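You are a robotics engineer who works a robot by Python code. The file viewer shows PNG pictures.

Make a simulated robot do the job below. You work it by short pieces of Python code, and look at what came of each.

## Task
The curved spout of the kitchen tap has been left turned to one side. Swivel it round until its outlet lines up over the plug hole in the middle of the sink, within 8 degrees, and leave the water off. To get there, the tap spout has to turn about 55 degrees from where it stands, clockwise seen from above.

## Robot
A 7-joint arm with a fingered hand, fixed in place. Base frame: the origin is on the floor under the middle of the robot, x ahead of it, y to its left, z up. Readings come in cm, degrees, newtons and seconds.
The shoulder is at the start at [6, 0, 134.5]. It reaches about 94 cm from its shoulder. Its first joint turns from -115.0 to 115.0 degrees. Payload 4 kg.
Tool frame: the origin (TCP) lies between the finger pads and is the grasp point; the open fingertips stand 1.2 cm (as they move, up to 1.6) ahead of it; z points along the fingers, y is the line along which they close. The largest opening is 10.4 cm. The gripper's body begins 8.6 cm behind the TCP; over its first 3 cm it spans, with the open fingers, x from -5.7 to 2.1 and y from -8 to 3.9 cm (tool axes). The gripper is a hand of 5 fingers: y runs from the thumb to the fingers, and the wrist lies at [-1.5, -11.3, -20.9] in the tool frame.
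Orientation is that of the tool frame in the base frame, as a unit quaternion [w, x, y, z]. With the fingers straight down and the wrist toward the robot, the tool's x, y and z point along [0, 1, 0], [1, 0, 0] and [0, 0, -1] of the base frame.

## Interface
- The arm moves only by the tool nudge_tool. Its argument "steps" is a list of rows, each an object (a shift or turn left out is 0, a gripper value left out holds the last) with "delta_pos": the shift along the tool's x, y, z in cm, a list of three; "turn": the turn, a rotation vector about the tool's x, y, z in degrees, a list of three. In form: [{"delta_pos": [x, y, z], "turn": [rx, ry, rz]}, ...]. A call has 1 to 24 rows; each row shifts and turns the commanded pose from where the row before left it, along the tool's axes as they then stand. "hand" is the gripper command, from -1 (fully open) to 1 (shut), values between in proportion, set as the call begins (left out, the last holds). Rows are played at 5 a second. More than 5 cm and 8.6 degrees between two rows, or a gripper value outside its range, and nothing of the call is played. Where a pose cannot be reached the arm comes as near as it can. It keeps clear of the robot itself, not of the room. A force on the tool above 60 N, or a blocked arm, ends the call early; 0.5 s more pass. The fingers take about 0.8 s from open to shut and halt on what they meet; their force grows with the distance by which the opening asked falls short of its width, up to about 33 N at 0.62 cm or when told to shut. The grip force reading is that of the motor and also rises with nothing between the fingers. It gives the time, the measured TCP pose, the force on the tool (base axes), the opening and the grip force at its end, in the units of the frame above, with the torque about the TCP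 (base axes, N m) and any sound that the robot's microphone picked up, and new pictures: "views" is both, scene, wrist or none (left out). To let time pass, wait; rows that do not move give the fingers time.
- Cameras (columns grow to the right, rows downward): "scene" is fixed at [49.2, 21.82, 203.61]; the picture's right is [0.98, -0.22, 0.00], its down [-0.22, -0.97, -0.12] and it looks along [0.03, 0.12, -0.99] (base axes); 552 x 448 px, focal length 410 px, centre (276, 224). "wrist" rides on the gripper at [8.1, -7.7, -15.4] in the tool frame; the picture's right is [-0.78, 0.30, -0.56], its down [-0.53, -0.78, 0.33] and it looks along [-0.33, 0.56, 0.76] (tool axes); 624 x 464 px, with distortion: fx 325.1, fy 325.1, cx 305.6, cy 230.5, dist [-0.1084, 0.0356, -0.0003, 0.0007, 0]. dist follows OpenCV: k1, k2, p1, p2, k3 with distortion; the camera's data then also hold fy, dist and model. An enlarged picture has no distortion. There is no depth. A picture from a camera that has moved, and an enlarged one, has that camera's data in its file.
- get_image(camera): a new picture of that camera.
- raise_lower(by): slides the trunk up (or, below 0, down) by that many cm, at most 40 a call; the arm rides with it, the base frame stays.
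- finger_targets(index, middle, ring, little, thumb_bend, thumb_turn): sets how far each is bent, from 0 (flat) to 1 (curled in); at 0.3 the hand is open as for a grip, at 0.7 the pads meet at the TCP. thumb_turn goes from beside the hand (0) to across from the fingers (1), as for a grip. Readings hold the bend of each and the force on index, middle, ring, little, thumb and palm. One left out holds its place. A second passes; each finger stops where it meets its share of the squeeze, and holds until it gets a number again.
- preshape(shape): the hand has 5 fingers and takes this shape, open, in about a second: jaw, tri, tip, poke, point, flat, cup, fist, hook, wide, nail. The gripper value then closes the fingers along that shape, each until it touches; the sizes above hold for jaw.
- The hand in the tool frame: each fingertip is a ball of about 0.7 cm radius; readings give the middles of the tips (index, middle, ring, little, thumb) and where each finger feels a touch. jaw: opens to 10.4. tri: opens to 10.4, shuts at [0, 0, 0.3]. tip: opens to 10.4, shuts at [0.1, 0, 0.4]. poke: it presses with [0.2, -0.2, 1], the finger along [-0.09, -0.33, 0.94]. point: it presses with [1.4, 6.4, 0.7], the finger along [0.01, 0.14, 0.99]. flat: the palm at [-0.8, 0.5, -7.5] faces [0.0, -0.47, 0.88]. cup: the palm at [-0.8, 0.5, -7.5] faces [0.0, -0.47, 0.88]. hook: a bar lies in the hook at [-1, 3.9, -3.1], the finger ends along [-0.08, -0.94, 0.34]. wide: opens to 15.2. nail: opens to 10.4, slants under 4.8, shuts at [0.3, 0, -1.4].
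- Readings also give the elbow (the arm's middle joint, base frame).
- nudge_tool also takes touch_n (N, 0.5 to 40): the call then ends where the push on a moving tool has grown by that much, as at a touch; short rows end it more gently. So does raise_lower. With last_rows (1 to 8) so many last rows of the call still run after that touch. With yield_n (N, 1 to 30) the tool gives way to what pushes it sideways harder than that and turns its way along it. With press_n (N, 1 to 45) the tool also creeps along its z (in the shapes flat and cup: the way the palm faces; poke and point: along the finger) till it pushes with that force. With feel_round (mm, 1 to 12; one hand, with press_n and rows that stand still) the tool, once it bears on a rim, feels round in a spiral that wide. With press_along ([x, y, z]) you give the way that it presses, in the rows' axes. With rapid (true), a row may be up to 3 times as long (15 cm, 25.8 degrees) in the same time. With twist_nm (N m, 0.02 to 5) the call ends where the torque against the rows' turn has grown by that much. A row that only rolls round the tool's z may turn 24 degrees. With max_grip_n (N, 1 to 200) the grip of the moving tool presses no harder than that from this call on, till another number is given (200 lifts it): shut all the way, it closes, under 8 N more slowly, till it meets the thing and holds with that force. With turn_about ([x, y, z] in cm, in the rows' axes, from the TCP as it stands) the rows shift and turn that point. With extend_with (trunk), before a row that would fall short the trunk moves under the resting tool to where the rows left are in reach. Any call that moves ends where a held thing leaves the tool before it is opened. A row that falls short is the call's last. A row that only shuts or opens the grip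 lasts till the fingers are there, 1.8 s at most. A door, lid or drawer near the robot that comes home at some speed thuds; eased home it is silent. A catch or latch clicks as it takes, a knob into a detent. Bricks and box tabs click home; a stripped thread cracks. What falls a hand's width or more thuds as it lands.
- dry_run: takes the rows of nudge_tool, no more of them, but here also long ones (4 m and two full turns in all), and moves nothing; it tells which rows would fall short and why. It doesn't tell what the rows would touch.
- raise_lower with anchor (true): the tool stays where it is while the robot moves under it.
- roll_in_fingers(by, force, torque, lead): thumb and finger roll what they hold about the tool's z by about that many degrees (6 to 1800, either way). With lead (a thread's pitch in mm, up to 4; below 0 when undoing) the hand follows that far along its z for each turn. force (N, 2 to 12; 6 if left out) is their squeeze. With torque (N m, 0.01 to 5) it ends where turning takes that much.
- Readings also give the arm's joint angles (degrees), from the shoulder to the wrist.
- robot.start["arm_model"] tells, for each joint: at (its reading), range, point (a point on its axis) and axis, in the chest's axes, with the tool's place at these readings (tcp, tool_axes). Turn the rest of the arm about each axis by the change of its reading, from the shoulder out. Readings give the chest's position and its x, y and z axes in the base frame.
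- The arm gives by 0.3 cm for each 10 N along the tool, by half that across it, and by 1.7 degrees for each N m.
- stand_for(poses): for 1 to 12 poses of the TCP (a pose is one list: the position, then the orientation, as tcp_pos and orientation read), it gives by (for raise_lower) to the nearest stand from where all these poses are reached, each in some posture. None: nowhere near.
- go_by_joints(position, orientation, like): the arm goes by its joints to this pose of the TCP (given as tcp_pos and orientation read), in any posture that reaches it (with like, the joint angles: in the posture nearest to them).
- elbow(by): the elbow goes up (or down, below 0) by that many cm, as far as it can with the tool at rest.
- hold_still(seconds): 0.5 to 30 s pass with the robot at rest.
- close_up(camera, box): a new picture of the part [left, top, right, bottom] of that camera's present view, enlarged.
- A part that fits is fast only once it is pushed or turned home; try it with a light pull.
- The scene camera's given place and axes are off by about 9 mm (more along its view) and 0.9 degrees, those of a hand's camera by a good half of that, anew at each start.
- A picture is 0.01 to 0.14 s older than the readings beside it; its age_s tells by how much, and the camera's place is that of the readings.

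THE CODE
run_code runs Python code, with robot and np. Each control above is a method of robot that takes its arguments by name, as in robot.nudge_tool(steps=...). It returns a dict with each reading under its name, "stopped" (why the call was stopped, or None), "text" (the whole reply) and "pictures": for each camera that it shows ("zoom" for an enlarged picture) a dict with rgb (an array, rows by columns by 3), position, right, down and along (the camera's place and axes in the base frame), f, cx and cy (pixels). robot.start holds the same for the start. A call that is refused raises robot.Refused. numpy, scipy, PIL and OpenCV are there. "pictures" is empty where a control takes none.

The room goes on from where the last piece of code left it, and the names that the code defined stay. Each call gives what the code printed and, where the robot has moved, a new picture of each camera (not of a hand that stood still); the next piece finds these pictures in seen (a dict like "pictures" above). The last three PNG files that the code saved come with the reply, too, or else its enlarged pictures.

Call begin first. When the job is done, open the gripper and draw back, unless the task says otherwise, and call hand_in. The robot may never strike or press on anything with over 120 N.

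Request:
begin()

```text
The code runs in /workdir/runs/start0.
t: 0.0
tcp_pos: [48.02, 0.34, 131.57]
orientation: [0.0, 0.708, 0.706, 0.0]
ft_force: [-0.2, -0.4, 0.3]
torque: [-0.02, -0.01, 0.01]
grip_width: 10.35
finger_force: 0.0
shape: jaw
bend: [0.3, 0.3, 0.3, 0.3, 0.3, 0.97]
finger forces: [0.0, 0.0, 0.1, 0.0, 0.0, 0.1]
fingertips: [[0.68, 5.8, 0.27], [-1.1, 5.91, 0.45], [-2.81, 5.96, 0.03], [-4.3, 5.67, -1.9], [-0.02, -5.91, 0.2]]
joint angles: [-7.3, 0.0, -9.7, 119.0, 3.5, 24.0, -5.1]
elbow: [6.02, 0.25, 169.66]
trunk travel left (down, up): [-92.5, 6.5]
chest position: [0.1, 0.07, 134.49]
chest axes: [[1.0, 0.0, -0.0008], [0.0, 1.0, -0.0006], [0.0008, 0.0006, 1.0]]
at 0 s; pictures: scene, wrist
```

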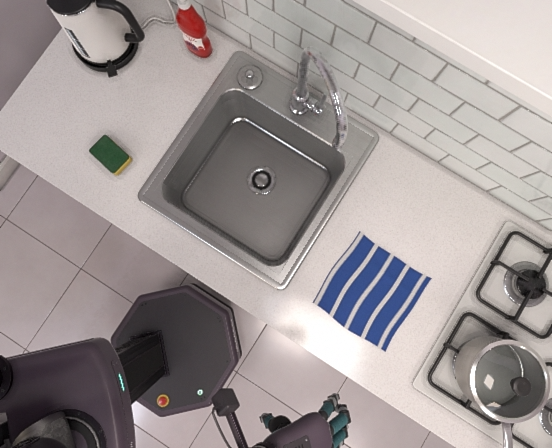

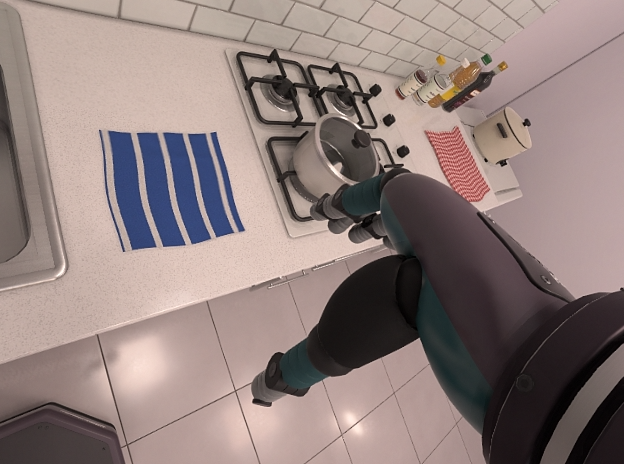

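```python
import json
s=robot.start
for k,v in s.items():
    if k not in('pictures',): print(k, v)
for k,p in s['pictures'].items():
    print(k,{a:b for a,b in p.items() if a!='rgb'})
r=robot.close_up(camera='scene',box=[260,30,380,170])
r2=robot.close_up(camera='scene',box=[130,30,400,300])
```

```text
stopped None
text t: 0.0
tcp_pos: [48.02, 0.34, 131.57]
orientation: [0.0, 0.708, 0.706, 0.0]
ft_force: [-0.2, -0.4, 0.3]
torque: [-0.02, -0.01, 0.01]
grip_width: 10.35
finger_force: 0.0
shape: jaw
bend: [0.3, 0.3, 0.3, 0.3, 0.3, 0.97]
finger forces: [0.0, 0.0, 0.1, 0.0, 0.0, 0.1]
fingertips: [[0.68, 5.8, 0.27], [-1.1, 5.91, 0.45], [-2.81, 5.96, 0.03], [-4.3, 5.67, -1.9], [-0.02, -5.91, 0.2]]
joint angles: [-7.3, 0.0, -9.7, 119.0, 3.5, 24.0, -5.1]
elbow: [6.02, 0.25, 169.66]
trunk travel left (down, up): [-92.5, 6.5]
chest position: [0.1, 0.07, 134.49]
chest axes: [[1.0, 0.0, -0.0008], [0.0, 1.0, -0.0006], [0.0008, 0.0006, 1.0]]
t 0.0
tcp_pos [48.02, 0.34, 131.57]
orientation [0.0, 0.708, 0.706, 0.0]
ft_force [-0.2, -0.4, 0.3]
torque [-0.02, -0.01, 0.01]
grip_width 10.35
finger_force 0.0
shape jaw
bend [0.3, 0.3, 0.3, 0.3, 0.3, 0.97]
finger forces [0.0, 0.0, 0.1, 0.0, 0.0, 0.1]
fingertips [[0.68, 5.8, 0.27], [-1.1, 5.91, 0.45], [-2.81, 5.96, 0.03], [-4.3, 5.67, -1.9], [-0.02, -5.91, 0.2]]
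joint angles [-7.3, 0.0, -9.7, 119.0, 3.5, 24.0, -5.1]
elbow [6.02, 0.25, 169.66]
trunk travel left (down, up) [-92.5, 6.5]
chest position [0.1, 0.07, 134.49]
chest axes [[1.0, 0.0, -0.0008], [0.0, 1.0, -0.0006], [0.0008, 0.0006, 1.0]]
arm_model {'at': [-7.28, 0.02, -9.68, 119.02, 3.54, 24.02, -5.14], 'range': [[-112.0, 112.0], [-18.0, 155.0], [-147.0, 147.0], [2.0, 152.0], [-164.0, 164.0], [-115.0, 115.0], [-172.0, 172.0]], 'point': [[5.91, -0.08, -9.98], [5.9, -0.08, 0.02], [5.89, -0.09, 10.52], [5.89, -0.1, 35.02], [15.67, -0.51, 29.59], [36.47, -1.37, 18.04], [40.69, -1.37, 12.46]], 'axis': [[0.0008, 0.0006, -1.0], [-0.1268, 0.9919, 0.0005], [-0.0004, -0.0006, 1.0], [0.0418, 0.9991, 0.0006], [0.8738, -0.0363, -0.4849], [0.0717, 0.9959, 0.0546], [0.6024, 0.0004, -0.7982]], 'slides': [False, False, False, False, False, False, False], 'tcp': [47.83, 0.14, -2.87], 'tool_axes': [[0.0002, 1.0, 0.0007], [1.0, -0.0002, 0.0007], [0.0007, 0.0007, -1.0]]}
scene {'position': array([ 49.2 ,  21.82, 203.61]), 'right': array([ 0.9755, -0.2198,  0.    ]), 'down': array([-0.2181, -0.9679, -0.1249]), 'along': array([ 0.0274,  0.1218, -0.9922]), 'f': 409.7, 'cx': 276.0, 'cy': 224.0, 'age_s': 0.063}
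wrist {'position': array([ 40.35,   8.67, 146.97]), 'right': array([ 0.297 , -0.776 ,  0.5565]), 'down': array([-0.777 , -0.5351, -0.3315]), 'along': array([ 0.555 , -0.3338, -0.7619]), 'f': 325.1, 'cx': 305.6, 'cy': 230.5, 'fy': 325.1, 'dist': array([-0.1084,  0.0356, -0.0003,  0.0007,  0.    ]), 'model': 'radial', 'age_s': 0.044}
at 0 s; pictures: 002_zoom.png, 003_zoom.png
```

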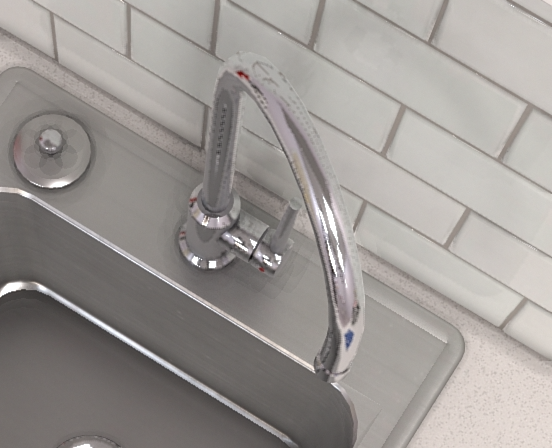

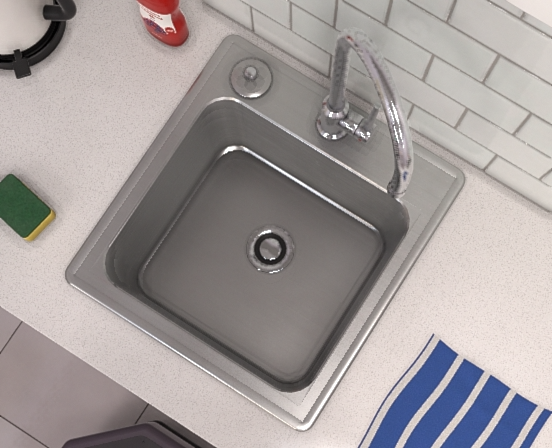

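```python
import cv2
from scipy.spatial.transform import Rotation as Rot
def ray(p,u,v):
    if 'dist' in p and p.get('dist') is not None:
        K=np.array([[p['f'],0,p['cx']],[0,p.get('fy',p['f']),p['cy']],[0,0,1]])
        x,y=cv2.undistortPoints(np.array([[[u,v]]],float),K,np.array(p['dist']))[0,0]
    else:
        x=(u-p['cx'])/p['f'];y=(v-p['cy'])/p['f']
    d=np.array(p['along'])+x*np.array(p['right'])+y*np.array(p['down'])
    return np.array(p['position'],float),d/np.linalg.norm(d)
def atz(p,u,v,z):
    o,d=ray(p,u,v);return o+d*(z-o[2])/d[2]
def proj(p,P):
    P=np.array(P,float)-np.array(p['position'])
    c=np.array([P@p['right'],P@p['down'],P@p['along']])
    if 'dist' in p and p.get('dist') is not None:
        K=np.array([[p['f'],0,p['cx']],[0,p.get('fy',p['f']),p['cy']],[0,0,1]])
        return cv2.projectPoints(c.reshape(1,3),np.zeros(3),np.zeros(3),K,np.array(p['dist']))[0].ravel()
    return np.array([p['cx']+p['f']*c[0]/c[2],p['cy']+p['f']*c[1]/c[2]])
def tri(rays):
    A=np.zeros((3,3));b=np.zeros(3)
    for o,d in rays:
        M=np.eye(3)-np.outer(d,d);A+=M;b+=M@o
    P=np.linalg.solve(A,b)
    return P,[round(float(np.linalg.norm(np.cross(P-o,d))),2) for o,d in rays]
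np.set_printoptions(precision=2,suppress=True)
S0=s['pictures']['scene'];W0=s['pictures']['wrist']
Z1=r['pictures']['zoom'];Z2=r2['pictures']['zoom']
print({a:b for a,b in Z1.items() if a!='rgb'})
# cloth corners
for a,b in [((361,233),(99,130)),((431,278),(216,132)),((386,350),(245,231)),((314,302),(123,251))]:
    print(tri([ray(S0,*a),ray(W0,*b)]))
for z in (85,90,95):
    print(z,'base',atz(Z1,205,243,z),'corners',[atz(Z2,*c,z) for c in [(232,31),(468,176),(303,434),(62,275)]])
for z in (70,75,80): print('drain',atz(Z2,270,247,z))
for z in (105,110,115,120): print('outlet',atz(Z1,331,372,z))
```

```text
{'position': array([ 49.2 ,  21.82, 203.61]), 'right': array([ 0.98, -0.22,  0.  ]), 'down': array([-0.22, -0.97, -0.12]), 'along': array([ 0.03,  0.12, -0.99]), 'f': 1311.0, 'cx': 135.2, 'cy': 620.8, 'age_s': 0.063}
(array([74.71, 28.46, 89.55]), [0.44, 0.44])
(array([90.85, 11.94, 89.16]), [0.22, 0.22])
(array([74.02, -4.28, 88.44]), [0.15, 0.15])
(array([57.62, 12.74, 89.79]), [0.24, 0.24])
85 base [66.84 70.08 85.  ] corners [array([53.16, 92.09, 85.  ]), array([88.94, 55.41, 85.  ]), array([49.66, 17.06, 85.  ]), array([14.12, 53.62, 85.  ])]
90 base [66.09 68.04 90.  ] corners [array([52.99, 89.12, 90.  ]), array([87.27, 53.99, 90.  ]), array([49.64, 17.26, 90.  ]), array([15.6 , 52.28, 90.  ])]
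95 base [65.35 66.01 95.  ] corners [array([52.82, 86.16, 95.  ]), array([85.59, 52.58, 95.  ]), array([49.62, 17.46, 95.  ]), array([17.08, 50.94, 95.  ])]
drain [51.46 54.09 70.  ]
drain [51.38 52.88 75.  ]
drain [51.29 51.67 80.  ]
outlet [ 71.04  49.58 105.  ]
outlet [ 69.93  48.17 110.  ]
outlet [ 68.82  46.77 115.  ]
outlet [ 67.72  45.36 120.  ]
at 0 s; pictures: none, as the robot has not moved
```

```python
def Rq(q): return Rot.from_quat([q[1],q[2],q[3],q[0]])
def qR(R): 
    q=R.as_quat();return [float(q[3]),float(q[0]),float(q[1]),float(q[2])]
def hs(head,pitch=0):
    h=np.radians(head);p=np.radians(pitch)
    z=np.array([np.cos(h)*np.cos(p),np.sin(h)*np.cos(p),-np.sin(p)])
    y=np.array([np.sin(h),-np.cos(h),0]);x=np.cross(y,z)
    return Rot.from_matrix(np.c_[x,y,z])
cur=s
def rows_to(poses,P0=None,R0=None,ds=3.0,da=6.0):
    P=np.array(cur['tcp_pos'] if P0 is None else P0,float);R=Rq(cur['orientation']) if R0 is None else R0
    rows=[]
    for P1,R1 in poses:
        P1=np.array(P1,float)
        rv=(R.inv()*R1).as_rotvec()
        n=int(max(1,np.ceil(np.linalg.norm(P1-P)/ds),np.ceil(np.degrees(np.linalg.norm(rv))/da)))
        dp=(P1-P)/n
        for i in range(n):
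            rows.append({'delta_pos':[float(a) for a in R.inv().apply(dp)],'turn':[float(a) for a in np.degrees(rv/n)]})
            R=R*Rot.from_rotvec(rv/n)
        P=P1
    return rows
rows=rows_to([([48,24,124],hs(75,0))],ds=4,da=7)
print(len(rows))
print(robot.dry_run(steps=rows)['text'])
A=np.array([66.1,68.0])
ps=[]
for a in (-80,-95,-110,-125,-135):
    P=[A[0]+20.8*np.cos(np.radians(a)),A[1]+20.8*np.sin(np.radians(a)),116]
    ps.append([float(v) for v in P]+qR(hs(a+180)))
print(robot.stand_for(poses=ps)['text'])
```

```text
13
every row is in reach
fingertips at the last pose, as now bent (base frame): [[53.5, 22.7, 124.6], [53.6, 22.8, 122.9], [53.5, 22.4, 121.2], [52.9, 20.6, 119.7], [42.2, 25.6, 124.0]]
by: -10.0
at 0 s; pictures: scene, wrist
```

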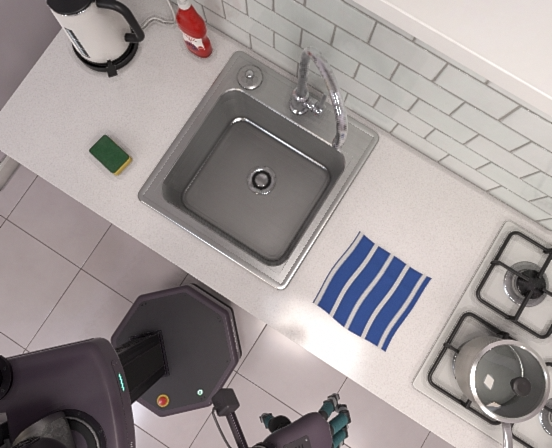

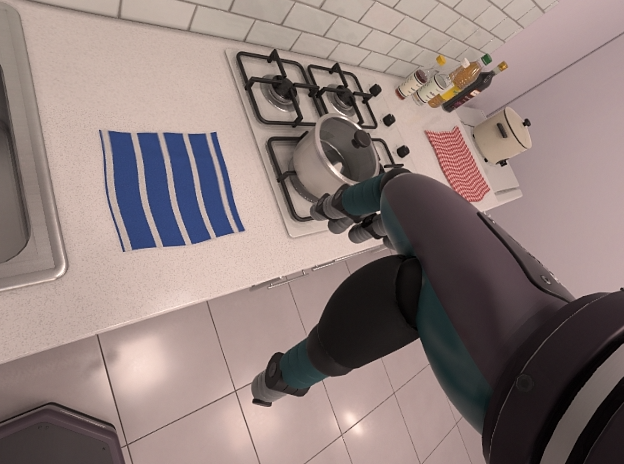

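```python
cur=robot.nudge_tool(steps=rows,views='both')
print(cur['text'])
W1=cur['pictures']['wrist'];S1=cur['pictures']['scene']
```

```text
t: 4.2
tcp_pos: [47.68, 23.89, 123.85]
orientation: [-0.43, 0.561, 0.433, 0.56]
ft_force: [1.1, 0.5, -0.2]
torque: [0.03, 0.04, -0.02]
grip_width: 10.37
finger_force: 0.2
shape: jaw
bend: [0.3, 0.3, 0.3, 0.3, 0.3, 0.97]
finger forces: [0.0, 0.0, 0.0, 0.0, 0.0, 0.1]
fingertips: [[0.68, 5.8, 0.27], [-1.1, 5.91, 0.45], [-2.81, 5.96, 0.03], [-4.3, 5.67, -1.9], [-0.02, -5.91, 0.2]]
joint angles: [-5.5, 49.3, 8.8, 131.6, 153.3, 87.5, -96.5]
elbow: [32.67, 2.45, 157.54]
joints allow a turn about the tool's z of: [70.0, -80.0]
trunk travel left (down, up): [-92.5, 6.5]
chest position: [0.23, 0.08, 134.4]
chest axes: [[1.0, 0.0, -0.0014], [0.0, 1.0, -0.0009], [0.0014, 0.0009, 1.0]]
at 4 s; pictures: scene, wrist
```

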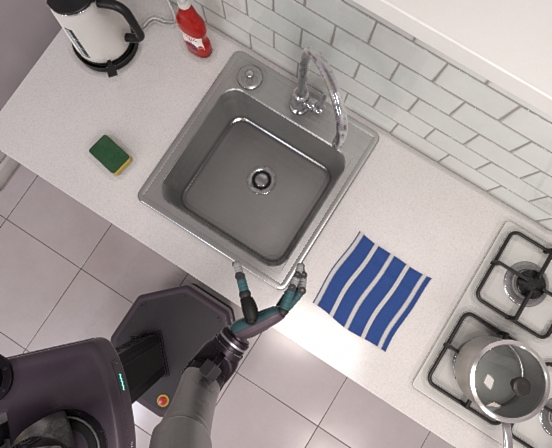

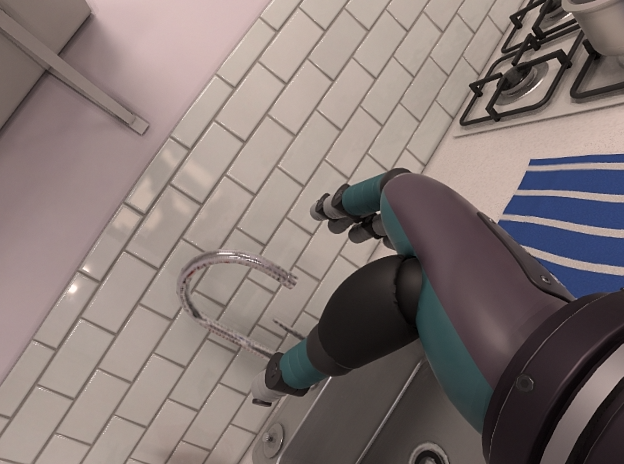

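```python
Z3=robot.close_up(camera='wrist',box=[160,230,340,390])['pictures']['zoom']
Z4=robot.close_up(camera='wrist',box=[230,330,480,464])['pictures']['zoom']
print({a:b for a,b in Z3.items() if a!='rgb'})
print(tri([ray(W1,293,282),ray(Z1,331,372)]))
print(tri([ray(W1,430,462),ray(Z2,270,247)]))
```

```text
{'position': array([ 36.49,  11.1 , 132.13]), 'right': array([ 0.14, -0.62, -0.77]), 'down': array([-0.66,  0.52, -0.54]), 'along': array([ 0.73,  0.59, -0.34]), 'f': 889.2, 'cx': 472.3, 'cy': 1.3, 'age_s': 0.049}
(array([ 69.49,  47.89, 111.43]), [0.17, 0.17])
(array([52.13, 53.18, 72.03]), [0.82, 0.82])
at 4 s; pictures: 009_zoom.png, 010_zoom.png
```

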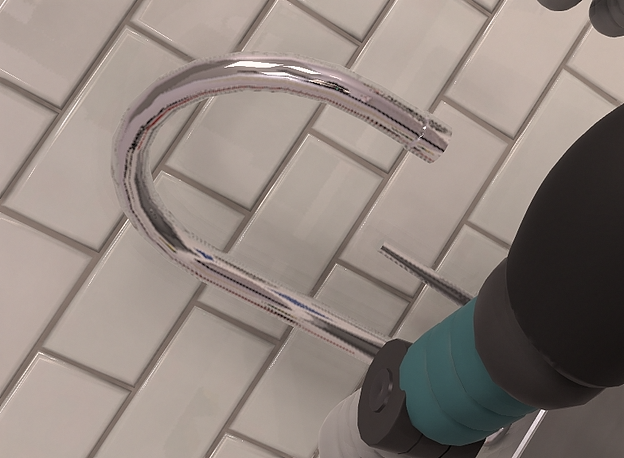

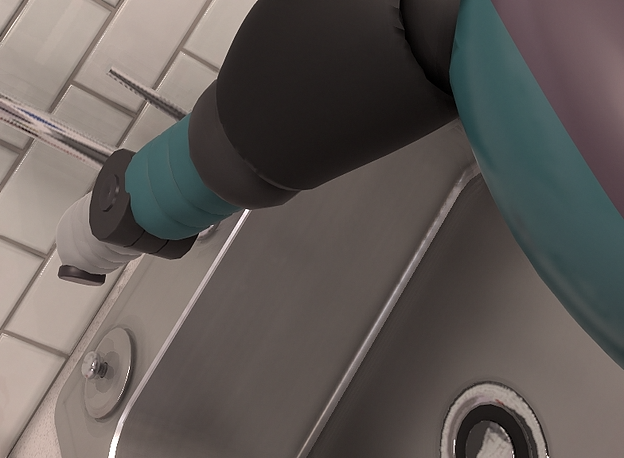

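```python
O,e=tri([ray(Z3,441,146),ray(Z1,331,372)]);print(O,e)
A3=np.array([66.1,68.0,0]);u=(O-A3)*[1,1,0];u/=np.linalg.norm(u);nn=np.cross(u,[0,0,1])
for uv in [(441,146),(420,133),(380,113),(330,88),(280,72),(230,72),(180,90),(140,130),(130,180),(160,235),(220,275),(300,313),(370,348)]:
    o,d=ray(Z3,*uv);P=o+d*((A3-o)@nn)/(d@nn);print(uv,P,round((P-A3)@u,1))
print('lever tip',tri([ray(Z3,383,247),ray(Z1,295,204)]))
rows=rows_to([([66,22,122],hs(112,10))],ds=3,da=6)
print(robot.dry_run(steps=rows)['text'])
```

```text
[ 69.54  48.01 111.08] [0.2, 0.2]
(441, 146) [ 69.5   48.26 111.02] 20.0
(420, 133) [ 69.5   48.26 112.61] 20.0
(380, 113) [ 69.45  48.55 115.33] 19.7
(330, 88) [ 69.39  48.9  118.63] 19.4
(280, 72) [ 69.24  49.78 121.45] 18.5
(230, 72) [ 68.92  51.65 123.62] 16.6
(180, 90) [ 68.39  54.71 125.15] 13.5
(140, 130) [ 67.64  59.07 125.45] 9.1
(130, 180) [ 66.91  63.32 123.93] 4.7
(160, 235) [ 66.33  66.66 120.02] 1.4
(220, 275) [ 66.18  67.54 114.93] 0.5
(300, 313) [ 66.21  67.34 108.52] 0.7
(370, 348) [ 66.22  67.33 102.42] 0.7
lever tip (array([ 71.45,  63.28, 105.49]), [0.05, 0.05])
every row is in reach
fingertips at the last pose, as now bent (base frame): [[71.4, 24.5, 122.7], [71.6, 24.4, 121.0], [71.8, 23.7, 119.4], [72.4, 21.7, 118.2], [60.6, 20.0, 122.1]]
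at 4 s; pictures: scene, wrist
```

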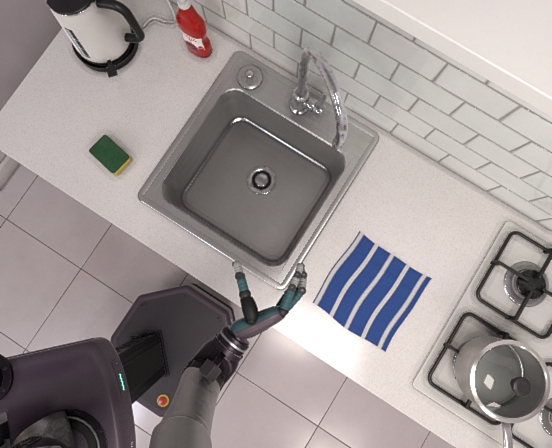

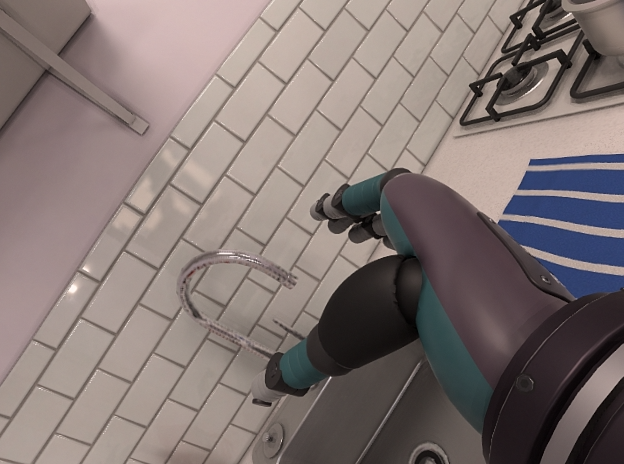

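```python
def wcam(P,R):
    return dict(position=np.array(P)+R.apply([8.1,-7.7,-15.4]),right=R.apply([-0.78,0.30,-0.56]),down=R.apply([-0.53,-0.78,0.33]),along=R.apply([-0.33,0.56,0.76]),f=325.1,fy=325.1,cx=305.6,cy=230.5,dist=W0['dist'])
P,R=[69,27,113],hs(108,25)
c=wcam(P,R)
for X in (O,[66.1,68,90],[66.1,68,120],[51.5,53.5,72]): print(proj(c,X))
rows=rows_to([(P,R)],ds=3,da=6)
d=robot.dry_run(steps=rows)['text'];print(d)
if 'every row' in d:
    cur=robot.nudge_tool(steps=rows,views='both');print(cur['text'])
    W2=cur['pictures']['wrist']
```

```text
[180.45 235.83]
[201.86 298.72]
[ 58.75 188.63]
[256.61 438.79]
every row is in reach
fingertips at the last pose, as now bent (base frame): [[74.5, 29.3, 113.6], [74.8, 28.7, 112.0], [75.1, 27.7, 110.6], [75.7, 25.4, 110.0], [63.5, 25.4, 113.1]]
t: 6.8
tcp_pos: [69.04, 26.99, 113.12]
orientation: [-0.436, 0.496, 0.681, 0.317]
ft_force: [0.0, 0.3, 0.4]
torque: [0.02, 0.02, 0.01]
grip_width: 10.37
finger_force: 0.1
shape: jaw
bend: [0.3, 0.3, 0.3, 0.3, 0.3, 0.97]
finger forces: [0.0, 0.0, 0.0, 0.0, 0.0, 0.1]
fingertips: [[0.68, 5.8, 0.27], [-1.1, 5.91, 0.45], [-2.81, 5.96, 0.03], [-4.3, 5.67, -1.9], [-0.02, -5.91, 0.2]]
joint angles: [-8.4, 72.4, -7.1, 62.5, 99.6, 61.3, -56.2]
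elbow: [39.02, 4.97, 145.33]
joints allow a turn about the tool's z of: [100.0, -60.0]
trunk travel left (down, up): [-92.5, 6.5]
chest position: [0.32, 0.15, 134.56]
chest axes: [[1.0, 0.0, -0.0023], [0.0, 1.0, -0.001], [0.0023, 0.001, 1.0]]
at 7 s; pictures: scene, wrist
```

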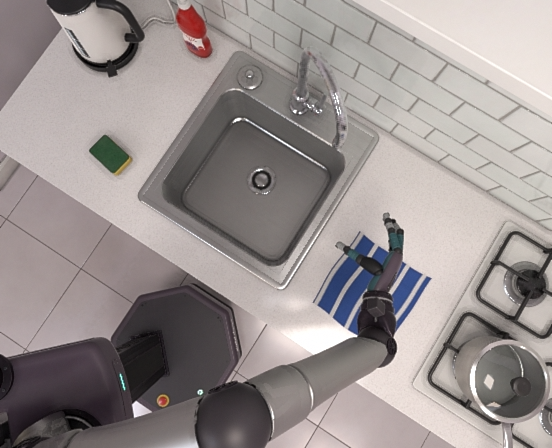

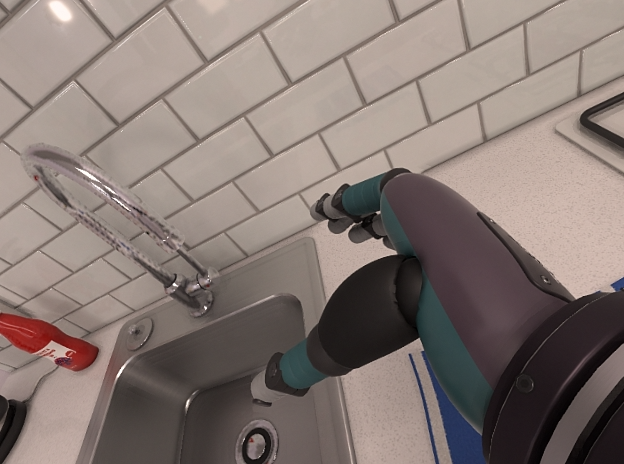

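```python
Z5=robot.close_up(camera='wrist',box=[130,210,250,330])['pictures']['zoom']
Z6=robot.close_up(camera='wrist',box=[200,390,310,464])['pictures']['zoom']
Z7=robot.close_up(camera='scene',box=[275,80,335,130])['pictures']['zoom']
```

```text
at 7 s; pictures: 016_zoom.png, 017_zoom.png, 018_zoom.png
```

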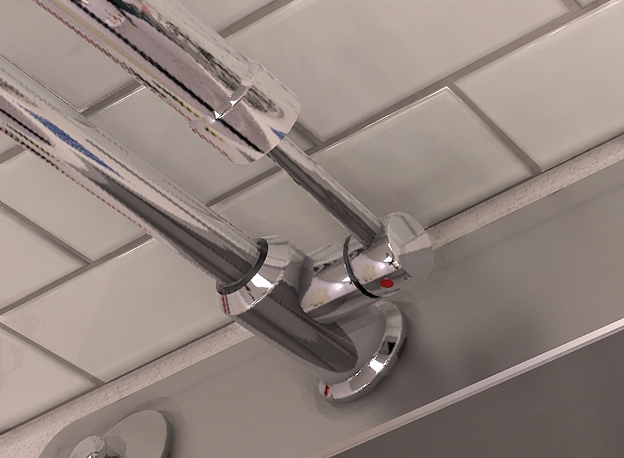

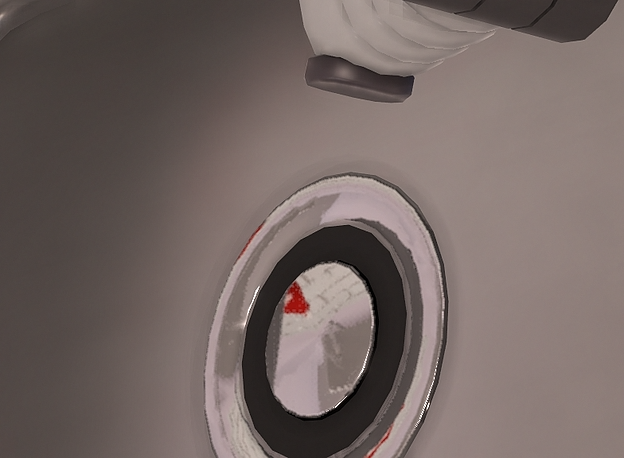

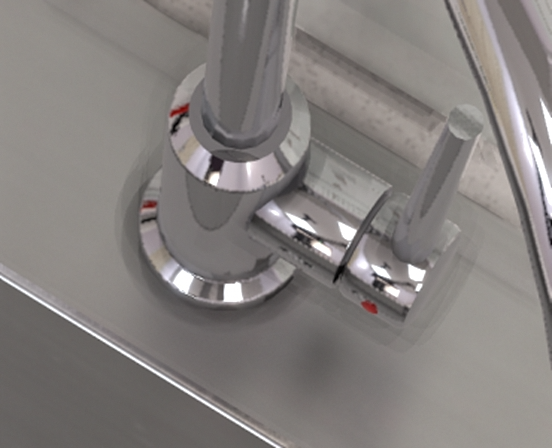

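```python
print('base',tri([ray(Z7,223,228),ray(Z5,358,352)]))
print('collar',tri([ray(Z7,242,107),ray(Z5,243,264)]))
print('outlet',tri([ray(Z5,265,128),ray(Z3,441,146),ray(Z1,331,372)]),tri([ray(Z5,265,128),ray(Z3,441,146)]))
print('drain',tri([ray(Z6,325,343),ray(Z2,270,247),ray(Z4,495,452)]),tri([ray(Z6,325,343),ray(Z4,495,452)]))
# riser: planes from the wrist views
def plane(p,a,b):
    o,d1=ray(p,*a);_,d2=ray(p,*b);n=np.cross(d1,d2);n/=np.linalg.norm(n);return n,n@o
pl=[plane(Z5,(20,103),(230,256)),plane(Z3,(230,279),(370,348))]
for z in (100,110):
    M=np.array([p[0][:2] for p in pl]);b=np.array([p[1]-p[0][2]*z for p in pl]);print(z,np.linalg.solve(M,b))
print('diam',np.hypot(190-130,78-10)/Z5['f']*np.linalg.norm(O-Z5['position']))
```

```text
base (array([65.92, 67.82, 90.43]), [0.5, 0.5])
collar (array([66.15, 68.24, 98.26]), [0.49, 0.49])
outlet (array([ 69.15,  47.81, 111.36]), [0.41, 0.1, 0.47]) (array([ 68.68,  47.35, 111.57]), [0.02, 0.02])
drain (array([51.25, 52.79, 72.86]), [0.63, 0.62, 0.55]) (array([51.18, 51.15, 74.72]), [0.05, 0.05])
100 [65.6  66.13]
110 [65.69 66.44]
diam 2.837966045481161
at 7 s; pictures: none, as the robot has not moved
```

```python
A=np.array([65.9,67.5]);RAD=20.0;ZG=116.3
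def arc(a,rad=RAD,off=0,pitch=10,z=ZG):
    return (np.array([A[0]+rad*np.cos(np.radians(a)),A[1]+rad*np.sin(np.radians(a)),z]),hs(a+180+off,pitch))
a0=-80.8
for off in (0,-10):
    poses=[arc(a0,RAD+8,off),arc(a0,RAD,off)]+[arc(a,RAD,off*(a+135)/54) for a in np.linspace(a0,-135,10)[1:]]+[arc(-135,RAD+12)]
    rows=rows_to(poses,ds=5,da=8.5);print(len(rows))
    print(robot.dry_run(steps=rows)['text'])
    print(robot.stand_for(poses=[[float(v) for v in P]+qR(R) for P,R in poses])['text'])
```

```text
17
every row is in reach
fingertips at the last pose, as now bent (base frame): [[47.8, 41.1, 116.9], [47.7, 40.9, 115.2], [47.2, 40.4, 113.6], [45.6, 39.0, 112.4], [39.3, 49.2, 116.3]]
by: -10.0
17
every row is in reach
fingertips at the last pose, as now bent (base frame): [[47.8, 41.1, 116.9], [47.7, 40.9, 115.2], [47.2, 40.4, 113.6], [45.6, 39.0, 112.4], [39.4, 49.2, 116.3]]
by: -10.0
at 7 s; pictures: scene, wrist
```

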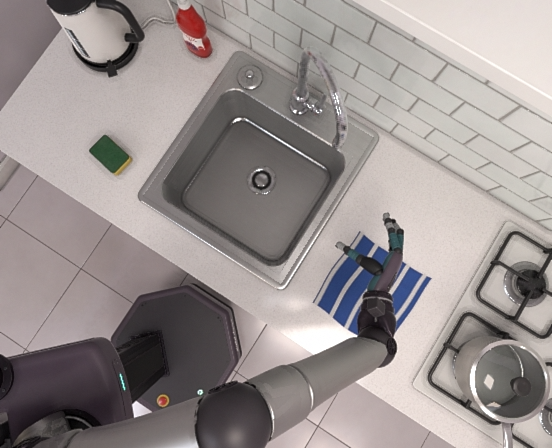

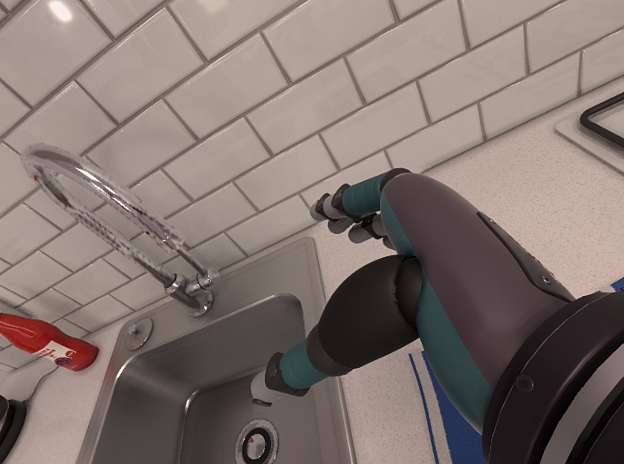

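```python
cur=robot.raise_lower(by=-10,anchor=True);print(cur['text'])
rows=rows_to([arc(a0,RAD+7)],ds=2,da=4)
d=robot.dry_run(steps=rows)['text'];print(d)
if 'every row' in d:
    cur=robot.nudge_tool(steps=rows,touch_n=6,views='both');print(cur['text'])
    W3=cur['pictures']['wrist']
    Z8=robot.close_up(camera='wrist',box=[110,130,370,330])['pictures']['zoom']
    print(proj(Z8,[69.1,47.7,111.3]),proj(Z8,[69.1,47.8,116.3]))
```

```text
t: 8.7
tcp_pos: [69.08, 26.99, 113.17]
orientation: [-0.436, 0.496, 0.681, 0.316]
ft_force: [0.1, 0.0, 0.1]
torque: [0.01, 0.0, 0.01]
grip_width: 10.37
finger_force: 0.0
shape: jaw
bend: [0.3, 0.3, 0.3, 0.3, 0.3, 0.97]
finger forces: [0.0, 0.0, 0.1, 0.0, 0.0, 0.0]
fingertips: [[0.68, 5.8, 0.27], [-1.1, 5.91, 0.45], [-2.81, 5.96, 0.03], [-4.3, 5.67, -1.9], [-0.02, -5.91, 0.2]]
joint angles: [-10.2, 60.9, -10.0, 66.8, 96.5, 62.4, -47.8]
elbow: [35.96, 5.26, 142.0]
trunk travel left (down, up): [-82.5, 16.5]
chest position: [0.38, 0.13, 124.63]
chest axes: [[1.0, 0.0, -0.0022], [0.0, 1.0, -0.001], [0.0022, 0.001, 1.0]]
every row is in reach
fingertips at the last pose, as now bent (base frame): [[75.9, 42.2, 116.9], [76.0, 42.0, 115.2], [76.1, 41.4, 113.6], [76.3, 39.2, 112.4], [64.4, 40.2, 116.3]]
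t: 14.9
tcp_pos: [70.43, 40.91, 116.05]
orientation: [-0.489, 0.497, 0.585, 0.415]
ft_force: [-0.7, -0.2, 0.9]
torque: [0.03, -0.01, 0.0]
grip_width: 10.37
finger_force: 0.2
shape: jaw
bend: [0.3, 0.3, 0.3, 0.3, 0.3, 0.97]
finger forces: [0.0, 0.0, 0.0, 0.1, 0.0, 0.0]
fingertips: [[0.68, 5.8, 0.27], [-1.1, 5.91, 0.45], [-2.81, 5.96, 0.03], [-4.3, 5.67, -1.9], [-0.02, -5.91, 0.2]]
joint angles: [-17.4, 64.2, 1.0, 63.5, 114.8, 49.2, -50.3]
elbow: [35.74, 9.38, 139.53]
joints allow a turn about the tool's z of: [90.0, -70.0]
trunk travel left (down, up): [-82.5, 16.5]
chest position: [0.28, 0.17, 124.63]
chest axes: [[1.0, 0.0, -0.0022], [0.0, 1.0, -0.0015], [0.0022, 0.0015, 1.0]]
[421.45 449.86] [314.78 382.48]
at 15 s; pictures: scene, wrist, 027_zoom.png
```

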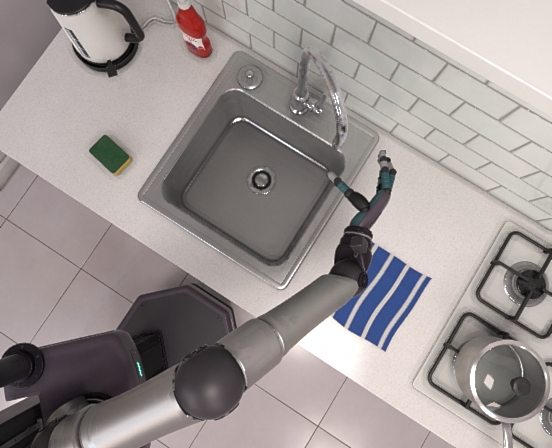

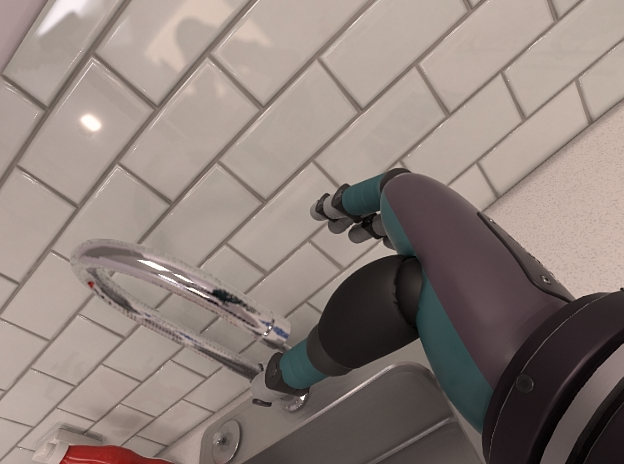

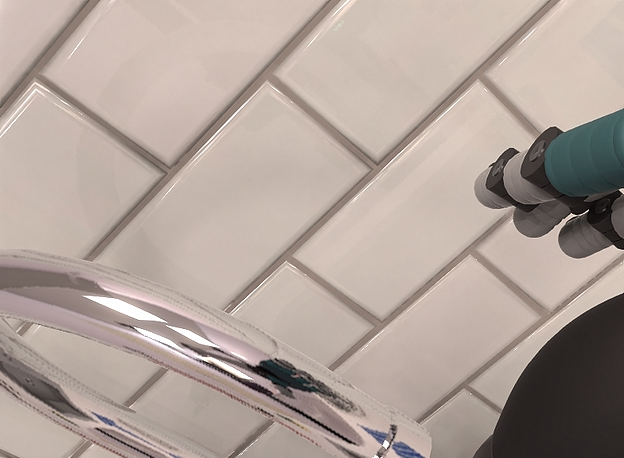

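```python
O,e=tri([ray(W3,283,336),ray(Z5,265,128),ray(Z3,441,146),ray(Z1,331,372)]);print(O,e)
rows=rows_to([arc(a0,19.5)],ds=1.0,da=4)
cur=robot.nudge_tool(steps=rows,touch_n=4,views='both');print(cur['text'])
Z9=robot.close_up(camera='scene',box=[290,70,400,190])['pictures']['zoom']
```

```text
[ 68.97  47.72 111.4 ] [0.41, 0.24, 0.06, 0.64]
t: 18.4
tcp_pos: [68.84, 48.16, 116.46]
orientation: [-0.489, 0.496, 0.582, 0.419]
ft_force: [0.1, -0.4, -0.2]
torque: [-0.01, -0.03, -0.01]
grip_width: 10.37
finger_force: 0.1
shape: jaw
bend: [0.3, 0.3, 0.3, 0.3, 0.3, 0.97]
finger forces: [0.0, 0.0, 0.0, 0.0, 0.0, 0.0]
fingertips: [[0.68, 5.8, 0.27], [-1.1, 5.91, 0.45], [-2.81, 5.96, 0.03], [-4.3, 5.67, -1.9], [-0.02, -5.91, 0.2]]
joint angles: [-23.7, 65.5, 2.8, 60.2, 119.8, 42.5, -52.5]
elbow: [35.23, 12.69, 139.17]
joints allow a turn about the tool's z of: [80.0, -60.0]
trunk travel left (down, up): [-82.5, 16.5]
chest position: [0.31, 0.19, 124.56]
chest axes: [[1.0, 0.0, -0.0021], [0.0, 1.0, -0.0018], [0.0021, 0.0018, 1.0]]
at 18 s; pictures: scene, wrist, 030_zoom.png
```

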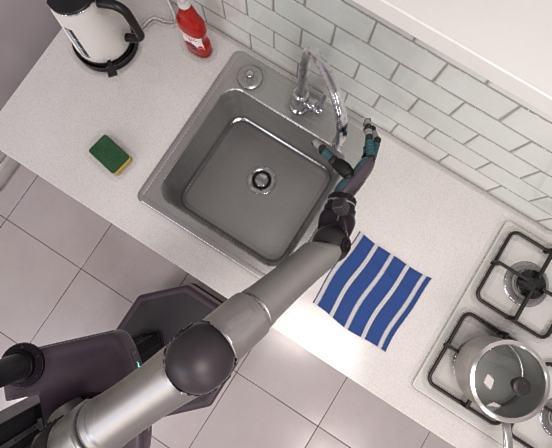

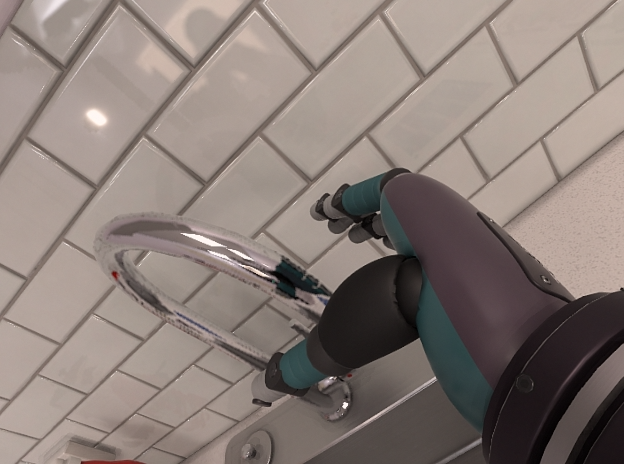

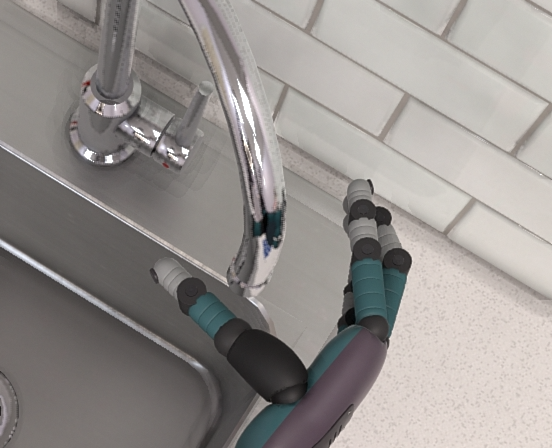

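```python
cur=robot.nudge_tool(steps=[{}]*8,hand=1,max_grip_n=10,views='both');print(cur['text'])
Z9=robot.close_up(camera='scene',box=[290,70,400,190])['pictures']['zoom']
```

```text
t: 23.1
tcp_pos: [68.76, 48.38, 116.45]
orientation: [-0.489, 0.495, 0.582, 0.421]
ft_force: [-1.4, 1.1, 0.2]
mean force: [-0.28, 0.32, -0.07]
torque: [0.01, -0.09, 0.05]
grip_width: 0.71
finger_force: 10.2
shape: jaw
bend: [0.7, 0.69, 0.67, 0.71, 0.62, 1.0]
finger forces: [5.8, 2.2, 1.3, 2.2, 10.9, 0.1]
fingertips: [[0.57, 0.55, 0.41], [-1.11, 0.82, 0.41], [-2.68, 1.11, -0.04], [-4.29, 0.48, -1.19], [-0.04, -2.01, 0.27]]
touch: [[0.6, 0.49, -0.18], [-1.11, 0.42, 0.06], [-2.67, 0.66, -0.16], [-4.24, 0.12, -0.82], [0.09, -1.6, -0.35]]
joint angles: [-23.7, 65.5, 2.8, 60.1, 119.9, 42.5, -52.7]
elbow: [35.18, 13.12, 138.96]
joints allow a turn about the tool's z of: [80.0, -60.0]
trunk travel left (down, up): [-82.5, 16.5]
chest position: [0.3, 0.22, 124.56]
chest axes: [[1.0, 0.0001, -0.002], [-0.0001, 1.0, -0.002], [0.002, 0.002, 1.0]]
at 23 s; pictures: scene, wrist, 033_zoom.png
```

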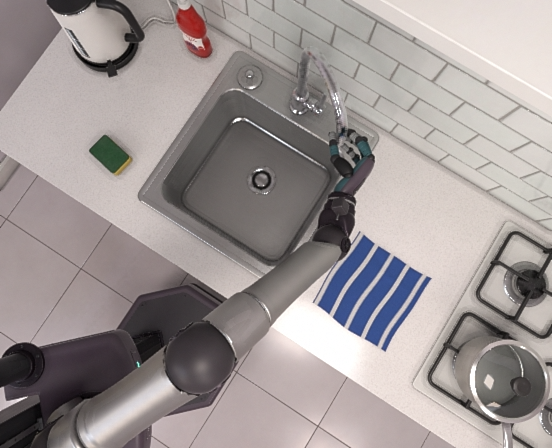

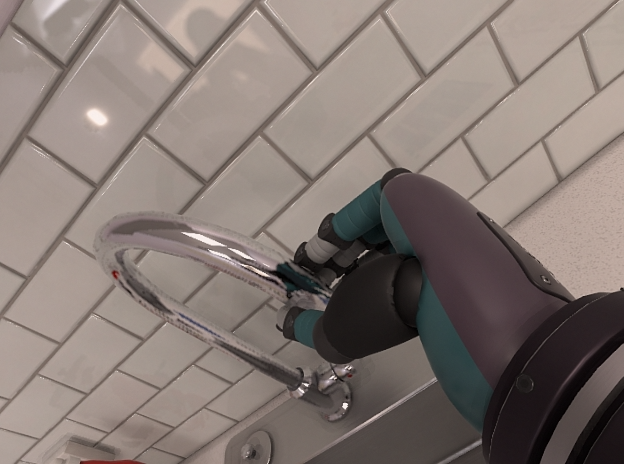

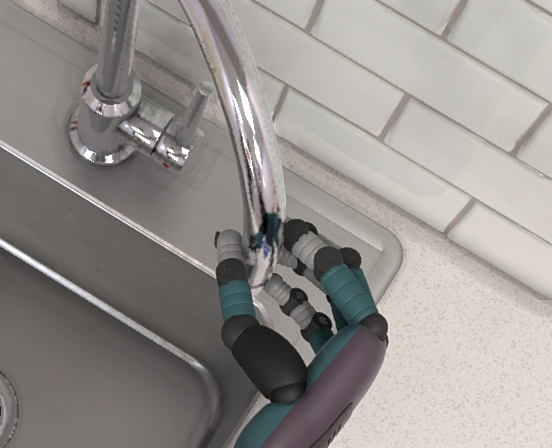

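```python
def swing(deg,step=1.5,**kw):
    global cur
    P0=np.array(cur['tcp_pos']);R0=Rq(cur['orientation']);C=np.array([A[0],A[1],0])
    n=int(np.ceil(abs(deg)/step));poses=[]
    for i in range(1,n+1):
        T=Rot.from_euler('z',deg*i/n,degrees=True)
        poses.append((C+T.apply(P0-C),T*R0))
    rows=rows_to(poses)
    cur=robot.nudge_tool(steps=rows+[{},{}],views='both',**kw);print(cur['text'])
    P=np.array(cur['tcp_pos']);v=P[:2]-A
    print('tcp angle',np.degrees(np.arctan2(v[1],v[0])),'rad',np.linalg.norm(v),'force tool',Rq(cur['orientation']).inv().apply(cur['ft_force']))
v=np.array(cur['tcp_pos'])[:2]-A;print(np.degrees(np.arctan2(v[1],v[0])),np.linalg.norm(v))
swing(-12,touch_n=15)
Z9=robot.close_up(camera='scene',box=[250,40,400,200])['pictures']['zoom']
```

```text
-81.49268143135923 19.33271838102443
t: 25.5
tcp_pos: [64.81, 47.93, 116.53]
orientation: [-0.44, 0.553, 0.53, 0.469]
ft_force: [0.4, -2.0, 0.4]
mean force: [0.99, -0.88, 0.42]
torque: [-0.14, -0.09, -0.04]
grip_width: 0.81
finger_force: 10.6
shape: jaw
bend: [0.7, 0.69, 0.67, 0.71, 0.62, 1.0]
finger forces: [5.9, 2.1, 1.3, 4.2, 11.2, 0.0]
fingertips: [[0.57, 0.55, 0.41], [-1.11, 0.82, 0.41], [-2.68, 1.11, -0.04], [-4.29, 0.48, -1.19], [-0.09, -1.97, 0.34]]
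touch: [[0.57, 0.5, -0.35], [-1.09, 0.42, 0.1], [-2.74, 0.57, -0.06], [-4.24, 0.19, -0.9], [0.01, -1.6, -0.3]]
joint angles: [-29.4, 56.6, 2.2, 79.1, 151.1, 41.0, -78.4]
elbow: [31.63, 14.26, 143.76]
joints allow a turn about the tool's z of: [30.0, -110.0]
trunk travel left (down, up): [-82.5, 16.5]
chest position: [0.32, 0.19, 124.56]
chest axes: [[1.0, -0.0002, -0.0022], [0.0002, 1.0, -0.0018], [0.0022, 0.0018, 1.0]]
tcp angle -93.1879376307077 rad 19.600331629847492 force tool [ 0.05  0.51 -2.02]
at 25 s; pictures: scene, wrist, 036_zoom.png
```

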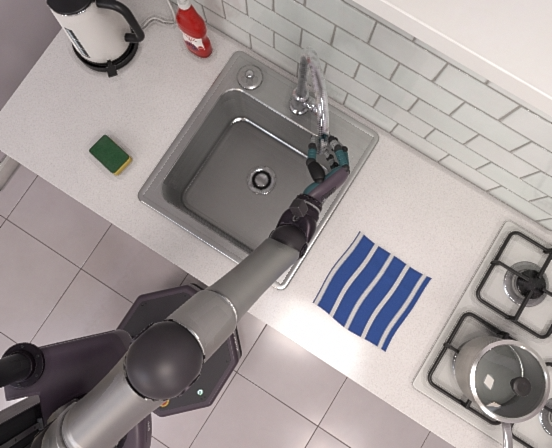

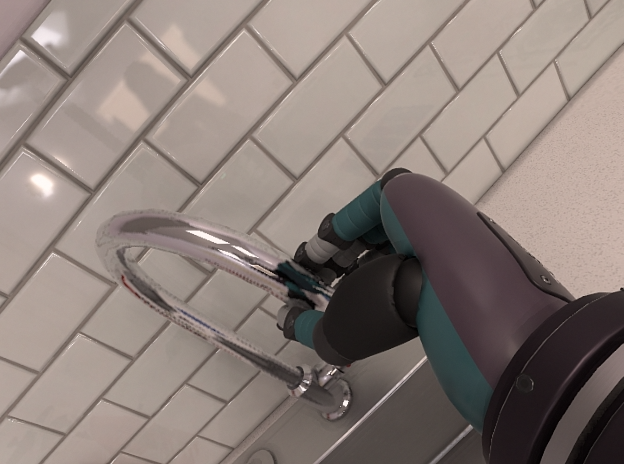

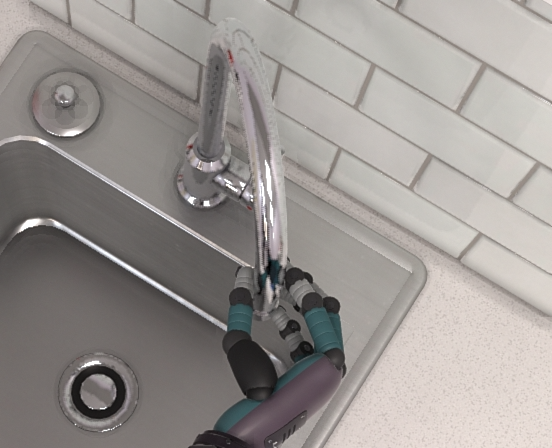

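```python
def swrows(deg,step=2.0):
    P0=np.array(cur['tcp_pos']);R0=Rq(cur['orientation']);C=np.array([A[0],A[1],0])
    n=int(np.ceil(abs(deg)/step));poses=[]
    for i in range(1,n+1):
        T=Rot.from_euler('z',deg*i/n,degrees=True)
        poses.append((C+T.apply(P0-C),T*R0))
    return rows_to(poses)
d=robot.dry_run(steps=swrows(-42));print(d['text']);print([k for k in d])
```

```text
would fall short: row 3, 4, 5, 6, 7, 8, 9, 10, 11, 12, 13, 14, 15, 16, 17, 18, 19, 20, 21 (row 3: joint 5 at its end (1 is at the shoulder); short by 0.4 cm and 1.0 degrees; another posture of the arm reaches the last pose; with extend_with the robot looks for a place from which the rows are in reach)
fingertips at the last pose, as now bent (base frame): [[52.8, 53.6, 117.3], [52.7, 53.3, 115.6], [52.4, 52.6, 114.1], [51.0, 52.0, 112.7], [50.9, 55.2, 116.7]]
['stopped', 'text', 'would fall short', 'fingertips at the last pose, as now bent (base frame)', 'pictures']
at 25 s; pictures: scene, wrist
```

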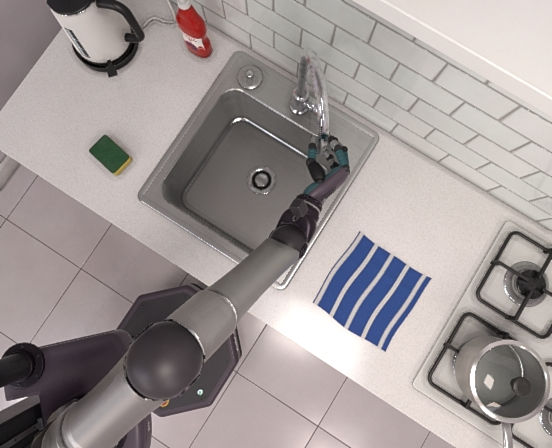

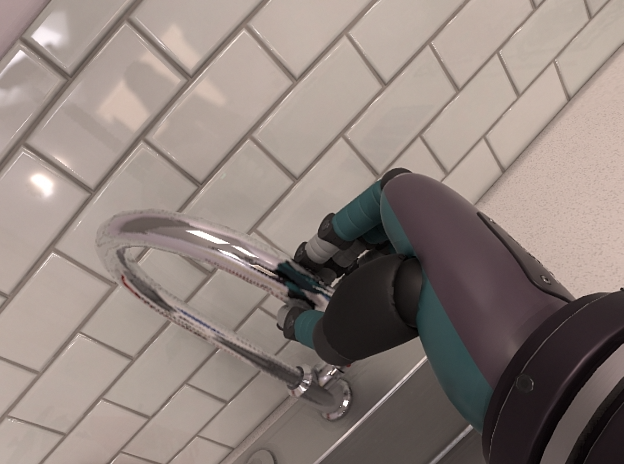

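```python
from scipy.optimize import least_squares
M=s['arm_model']
def fk(q,zc):
    R=Rot.identity();t=np.zeros(3);pts=[]
    for i in range(7):
        p=np.array(M['point'][i]);ax=np.array(M['axis'][i]);ax=ax/np.linalg.norm(ax)
        pts.append(R.apply(p)+t+[0.3,0.2,zc])
        Ri=Rot.from_rotvec(ax*np.radians(q[i]-M['at'][i]))
        t=R.apply(p-Ri.apply(p))+t;R=R*Ri
    return R.apply(M['tcp'])+t+[0.3,0.2,zc],R*Rot.from_matrix(np.array(M['tool_axes']).T),pts
print(fk(cur['joint angles'],124.56)[0],cur['tcp_pos'],fk(cur['joint angles'],124.56)[2][3])
def ik(P,R,q0,zc,ez):
    def f(q):
        p,r_,pts=fk(q,zc)
        return np.r_[p-P,np.degrees((r_.inv()*R).as_rotvec()),0.3*(pts[3][2]-ez)]
    o=least_squares(f,q0);return o.x,np.abs(o.fun).max(),fk(o.x,zc)[2][3]
P0=np.array(cur['tcp_pos']);R0=Rq(cur['orientation']);C=np.array([A[0],A[1],0])
for zc,ez in [(124.5,135),(124.5,125),(134.5,135),(134.5,125),(139,130)]:
    q=np.array(cur['joint angles'])+[10,10,30,0,-20,0,0];print(zc,ez)
    for dg in (0,-10,-20,-30,-42):
        T=Rot.from_euler('z',dg,degrees=True)
        q,e,el=ik(C+T.apply(P0-C),T*R0,q,zc,ez);print('  ',dg,q.round(0),round(e,2),el.round(0))
```

```text
[ 64.74  47.86 116.93] [64.81, 47.93, 116.53] [ 31.64  14.46 143.87]
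124.5 135
   0 [   1.   73.   56.   79.  156.   25. -131.] 0.0 [ 40.  -0. 135.]
   -10 [  -0.   73.   60.   88.  179.   42. -153.] 0.0 [ 40.   0. 135.]
   -20 [  -6.   73.   61.   92.  191.   60. -158.] 0.0 [ 39.   4. 135.]
   -30 [ -16.   73.   61.   91.  200.   76. -159.] 0.0 [ 38.   9. 135.]
   -42 [ -30.   73.   58.   83.  213.   90. -158.] 0.0 [ 35.  17. 135.]
124.5 125
   0 [   8.   89.   79.   79.  176.   21. -177.] 0.0 [ 41.  -5. 125.]
   -10 [   6.   89.   79.   88.  181.   42. -179.] 0.0 [ 41.  -3. 125.]
   -20 [  -0.   89.   79.   92.  183.   62. -178.] 0.0 [ 41.   0. 125.]
   -30 [ -10.   89.   79.   91.  186.   80. -177.] 0.0 [ 41.   6. 125.]
   -42 [ -23.   89.   79.   83.  191.   96. -175.] 0.0 [ 38.  14. 125.]
134.5 135
   0 [   2.   89.   60.   73.  145.   27. -136.] 0.0 [ 41.  -1. 135.]
   -10 [   0.   89.   62.   83.  166.   45. -154.] 0.0 [ 41.   0. 135.]
   -20 [  -6.   89.   62.   87.  176.   63. -159.] 0.0 [ 41.   4. 135.]
   -30 [ -15.   89.   62.   86.  185.   79. -159.] 0.0 [ 40.   9. 135.]
   -42 [ -29.   89.   61.   78.  197.   92. -158.] 0.0 [ 37.  17. 135.]
134.5 125
   0 [   8.  106.   83.   73.  159.   19. -176.] 0.0 [ 40.  -4. 125.]
   -10 [   6.  106.   81.   83.  164.   40. -179.] 0.0 [ 40.  -3. 125.]
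   -20 [  -0.  106.   80.   87.  167.   60. -179.] 0.0 [ 40.   0. 125.]
   -30 [ -10.  106.   80.   86.  170.   78. -177.] 0.0 [ 39.   6. 125.]
   -42 [ -23.  106.   82.   78.  174.   94. -175.] 0.0 [ 37.  13. 125.]
139 130
   0 [   5.  105.   75.   69.  140.   21. -152.] 0.0 [ 40.  -3. 130.]
   -10 [   4.  105.   73.   79.  157.   41. -166.] 0.0 [ 40.  -2. 130.]
   -20 [  -3.  105.   72.   83.  164.   60. -169.] 0.0 [ 40.   2. 130.]
   -30 [ -12.  105.   72.   82.  171.   77. -169.] 0.0 [ 39.   7. 130.]
   -42 [ -26.  105.   74.   74.  178.   93. -167.] 0.0 [ 37.  15. 130.]
at 25 s; pictures: none, as the robot has not moved
```

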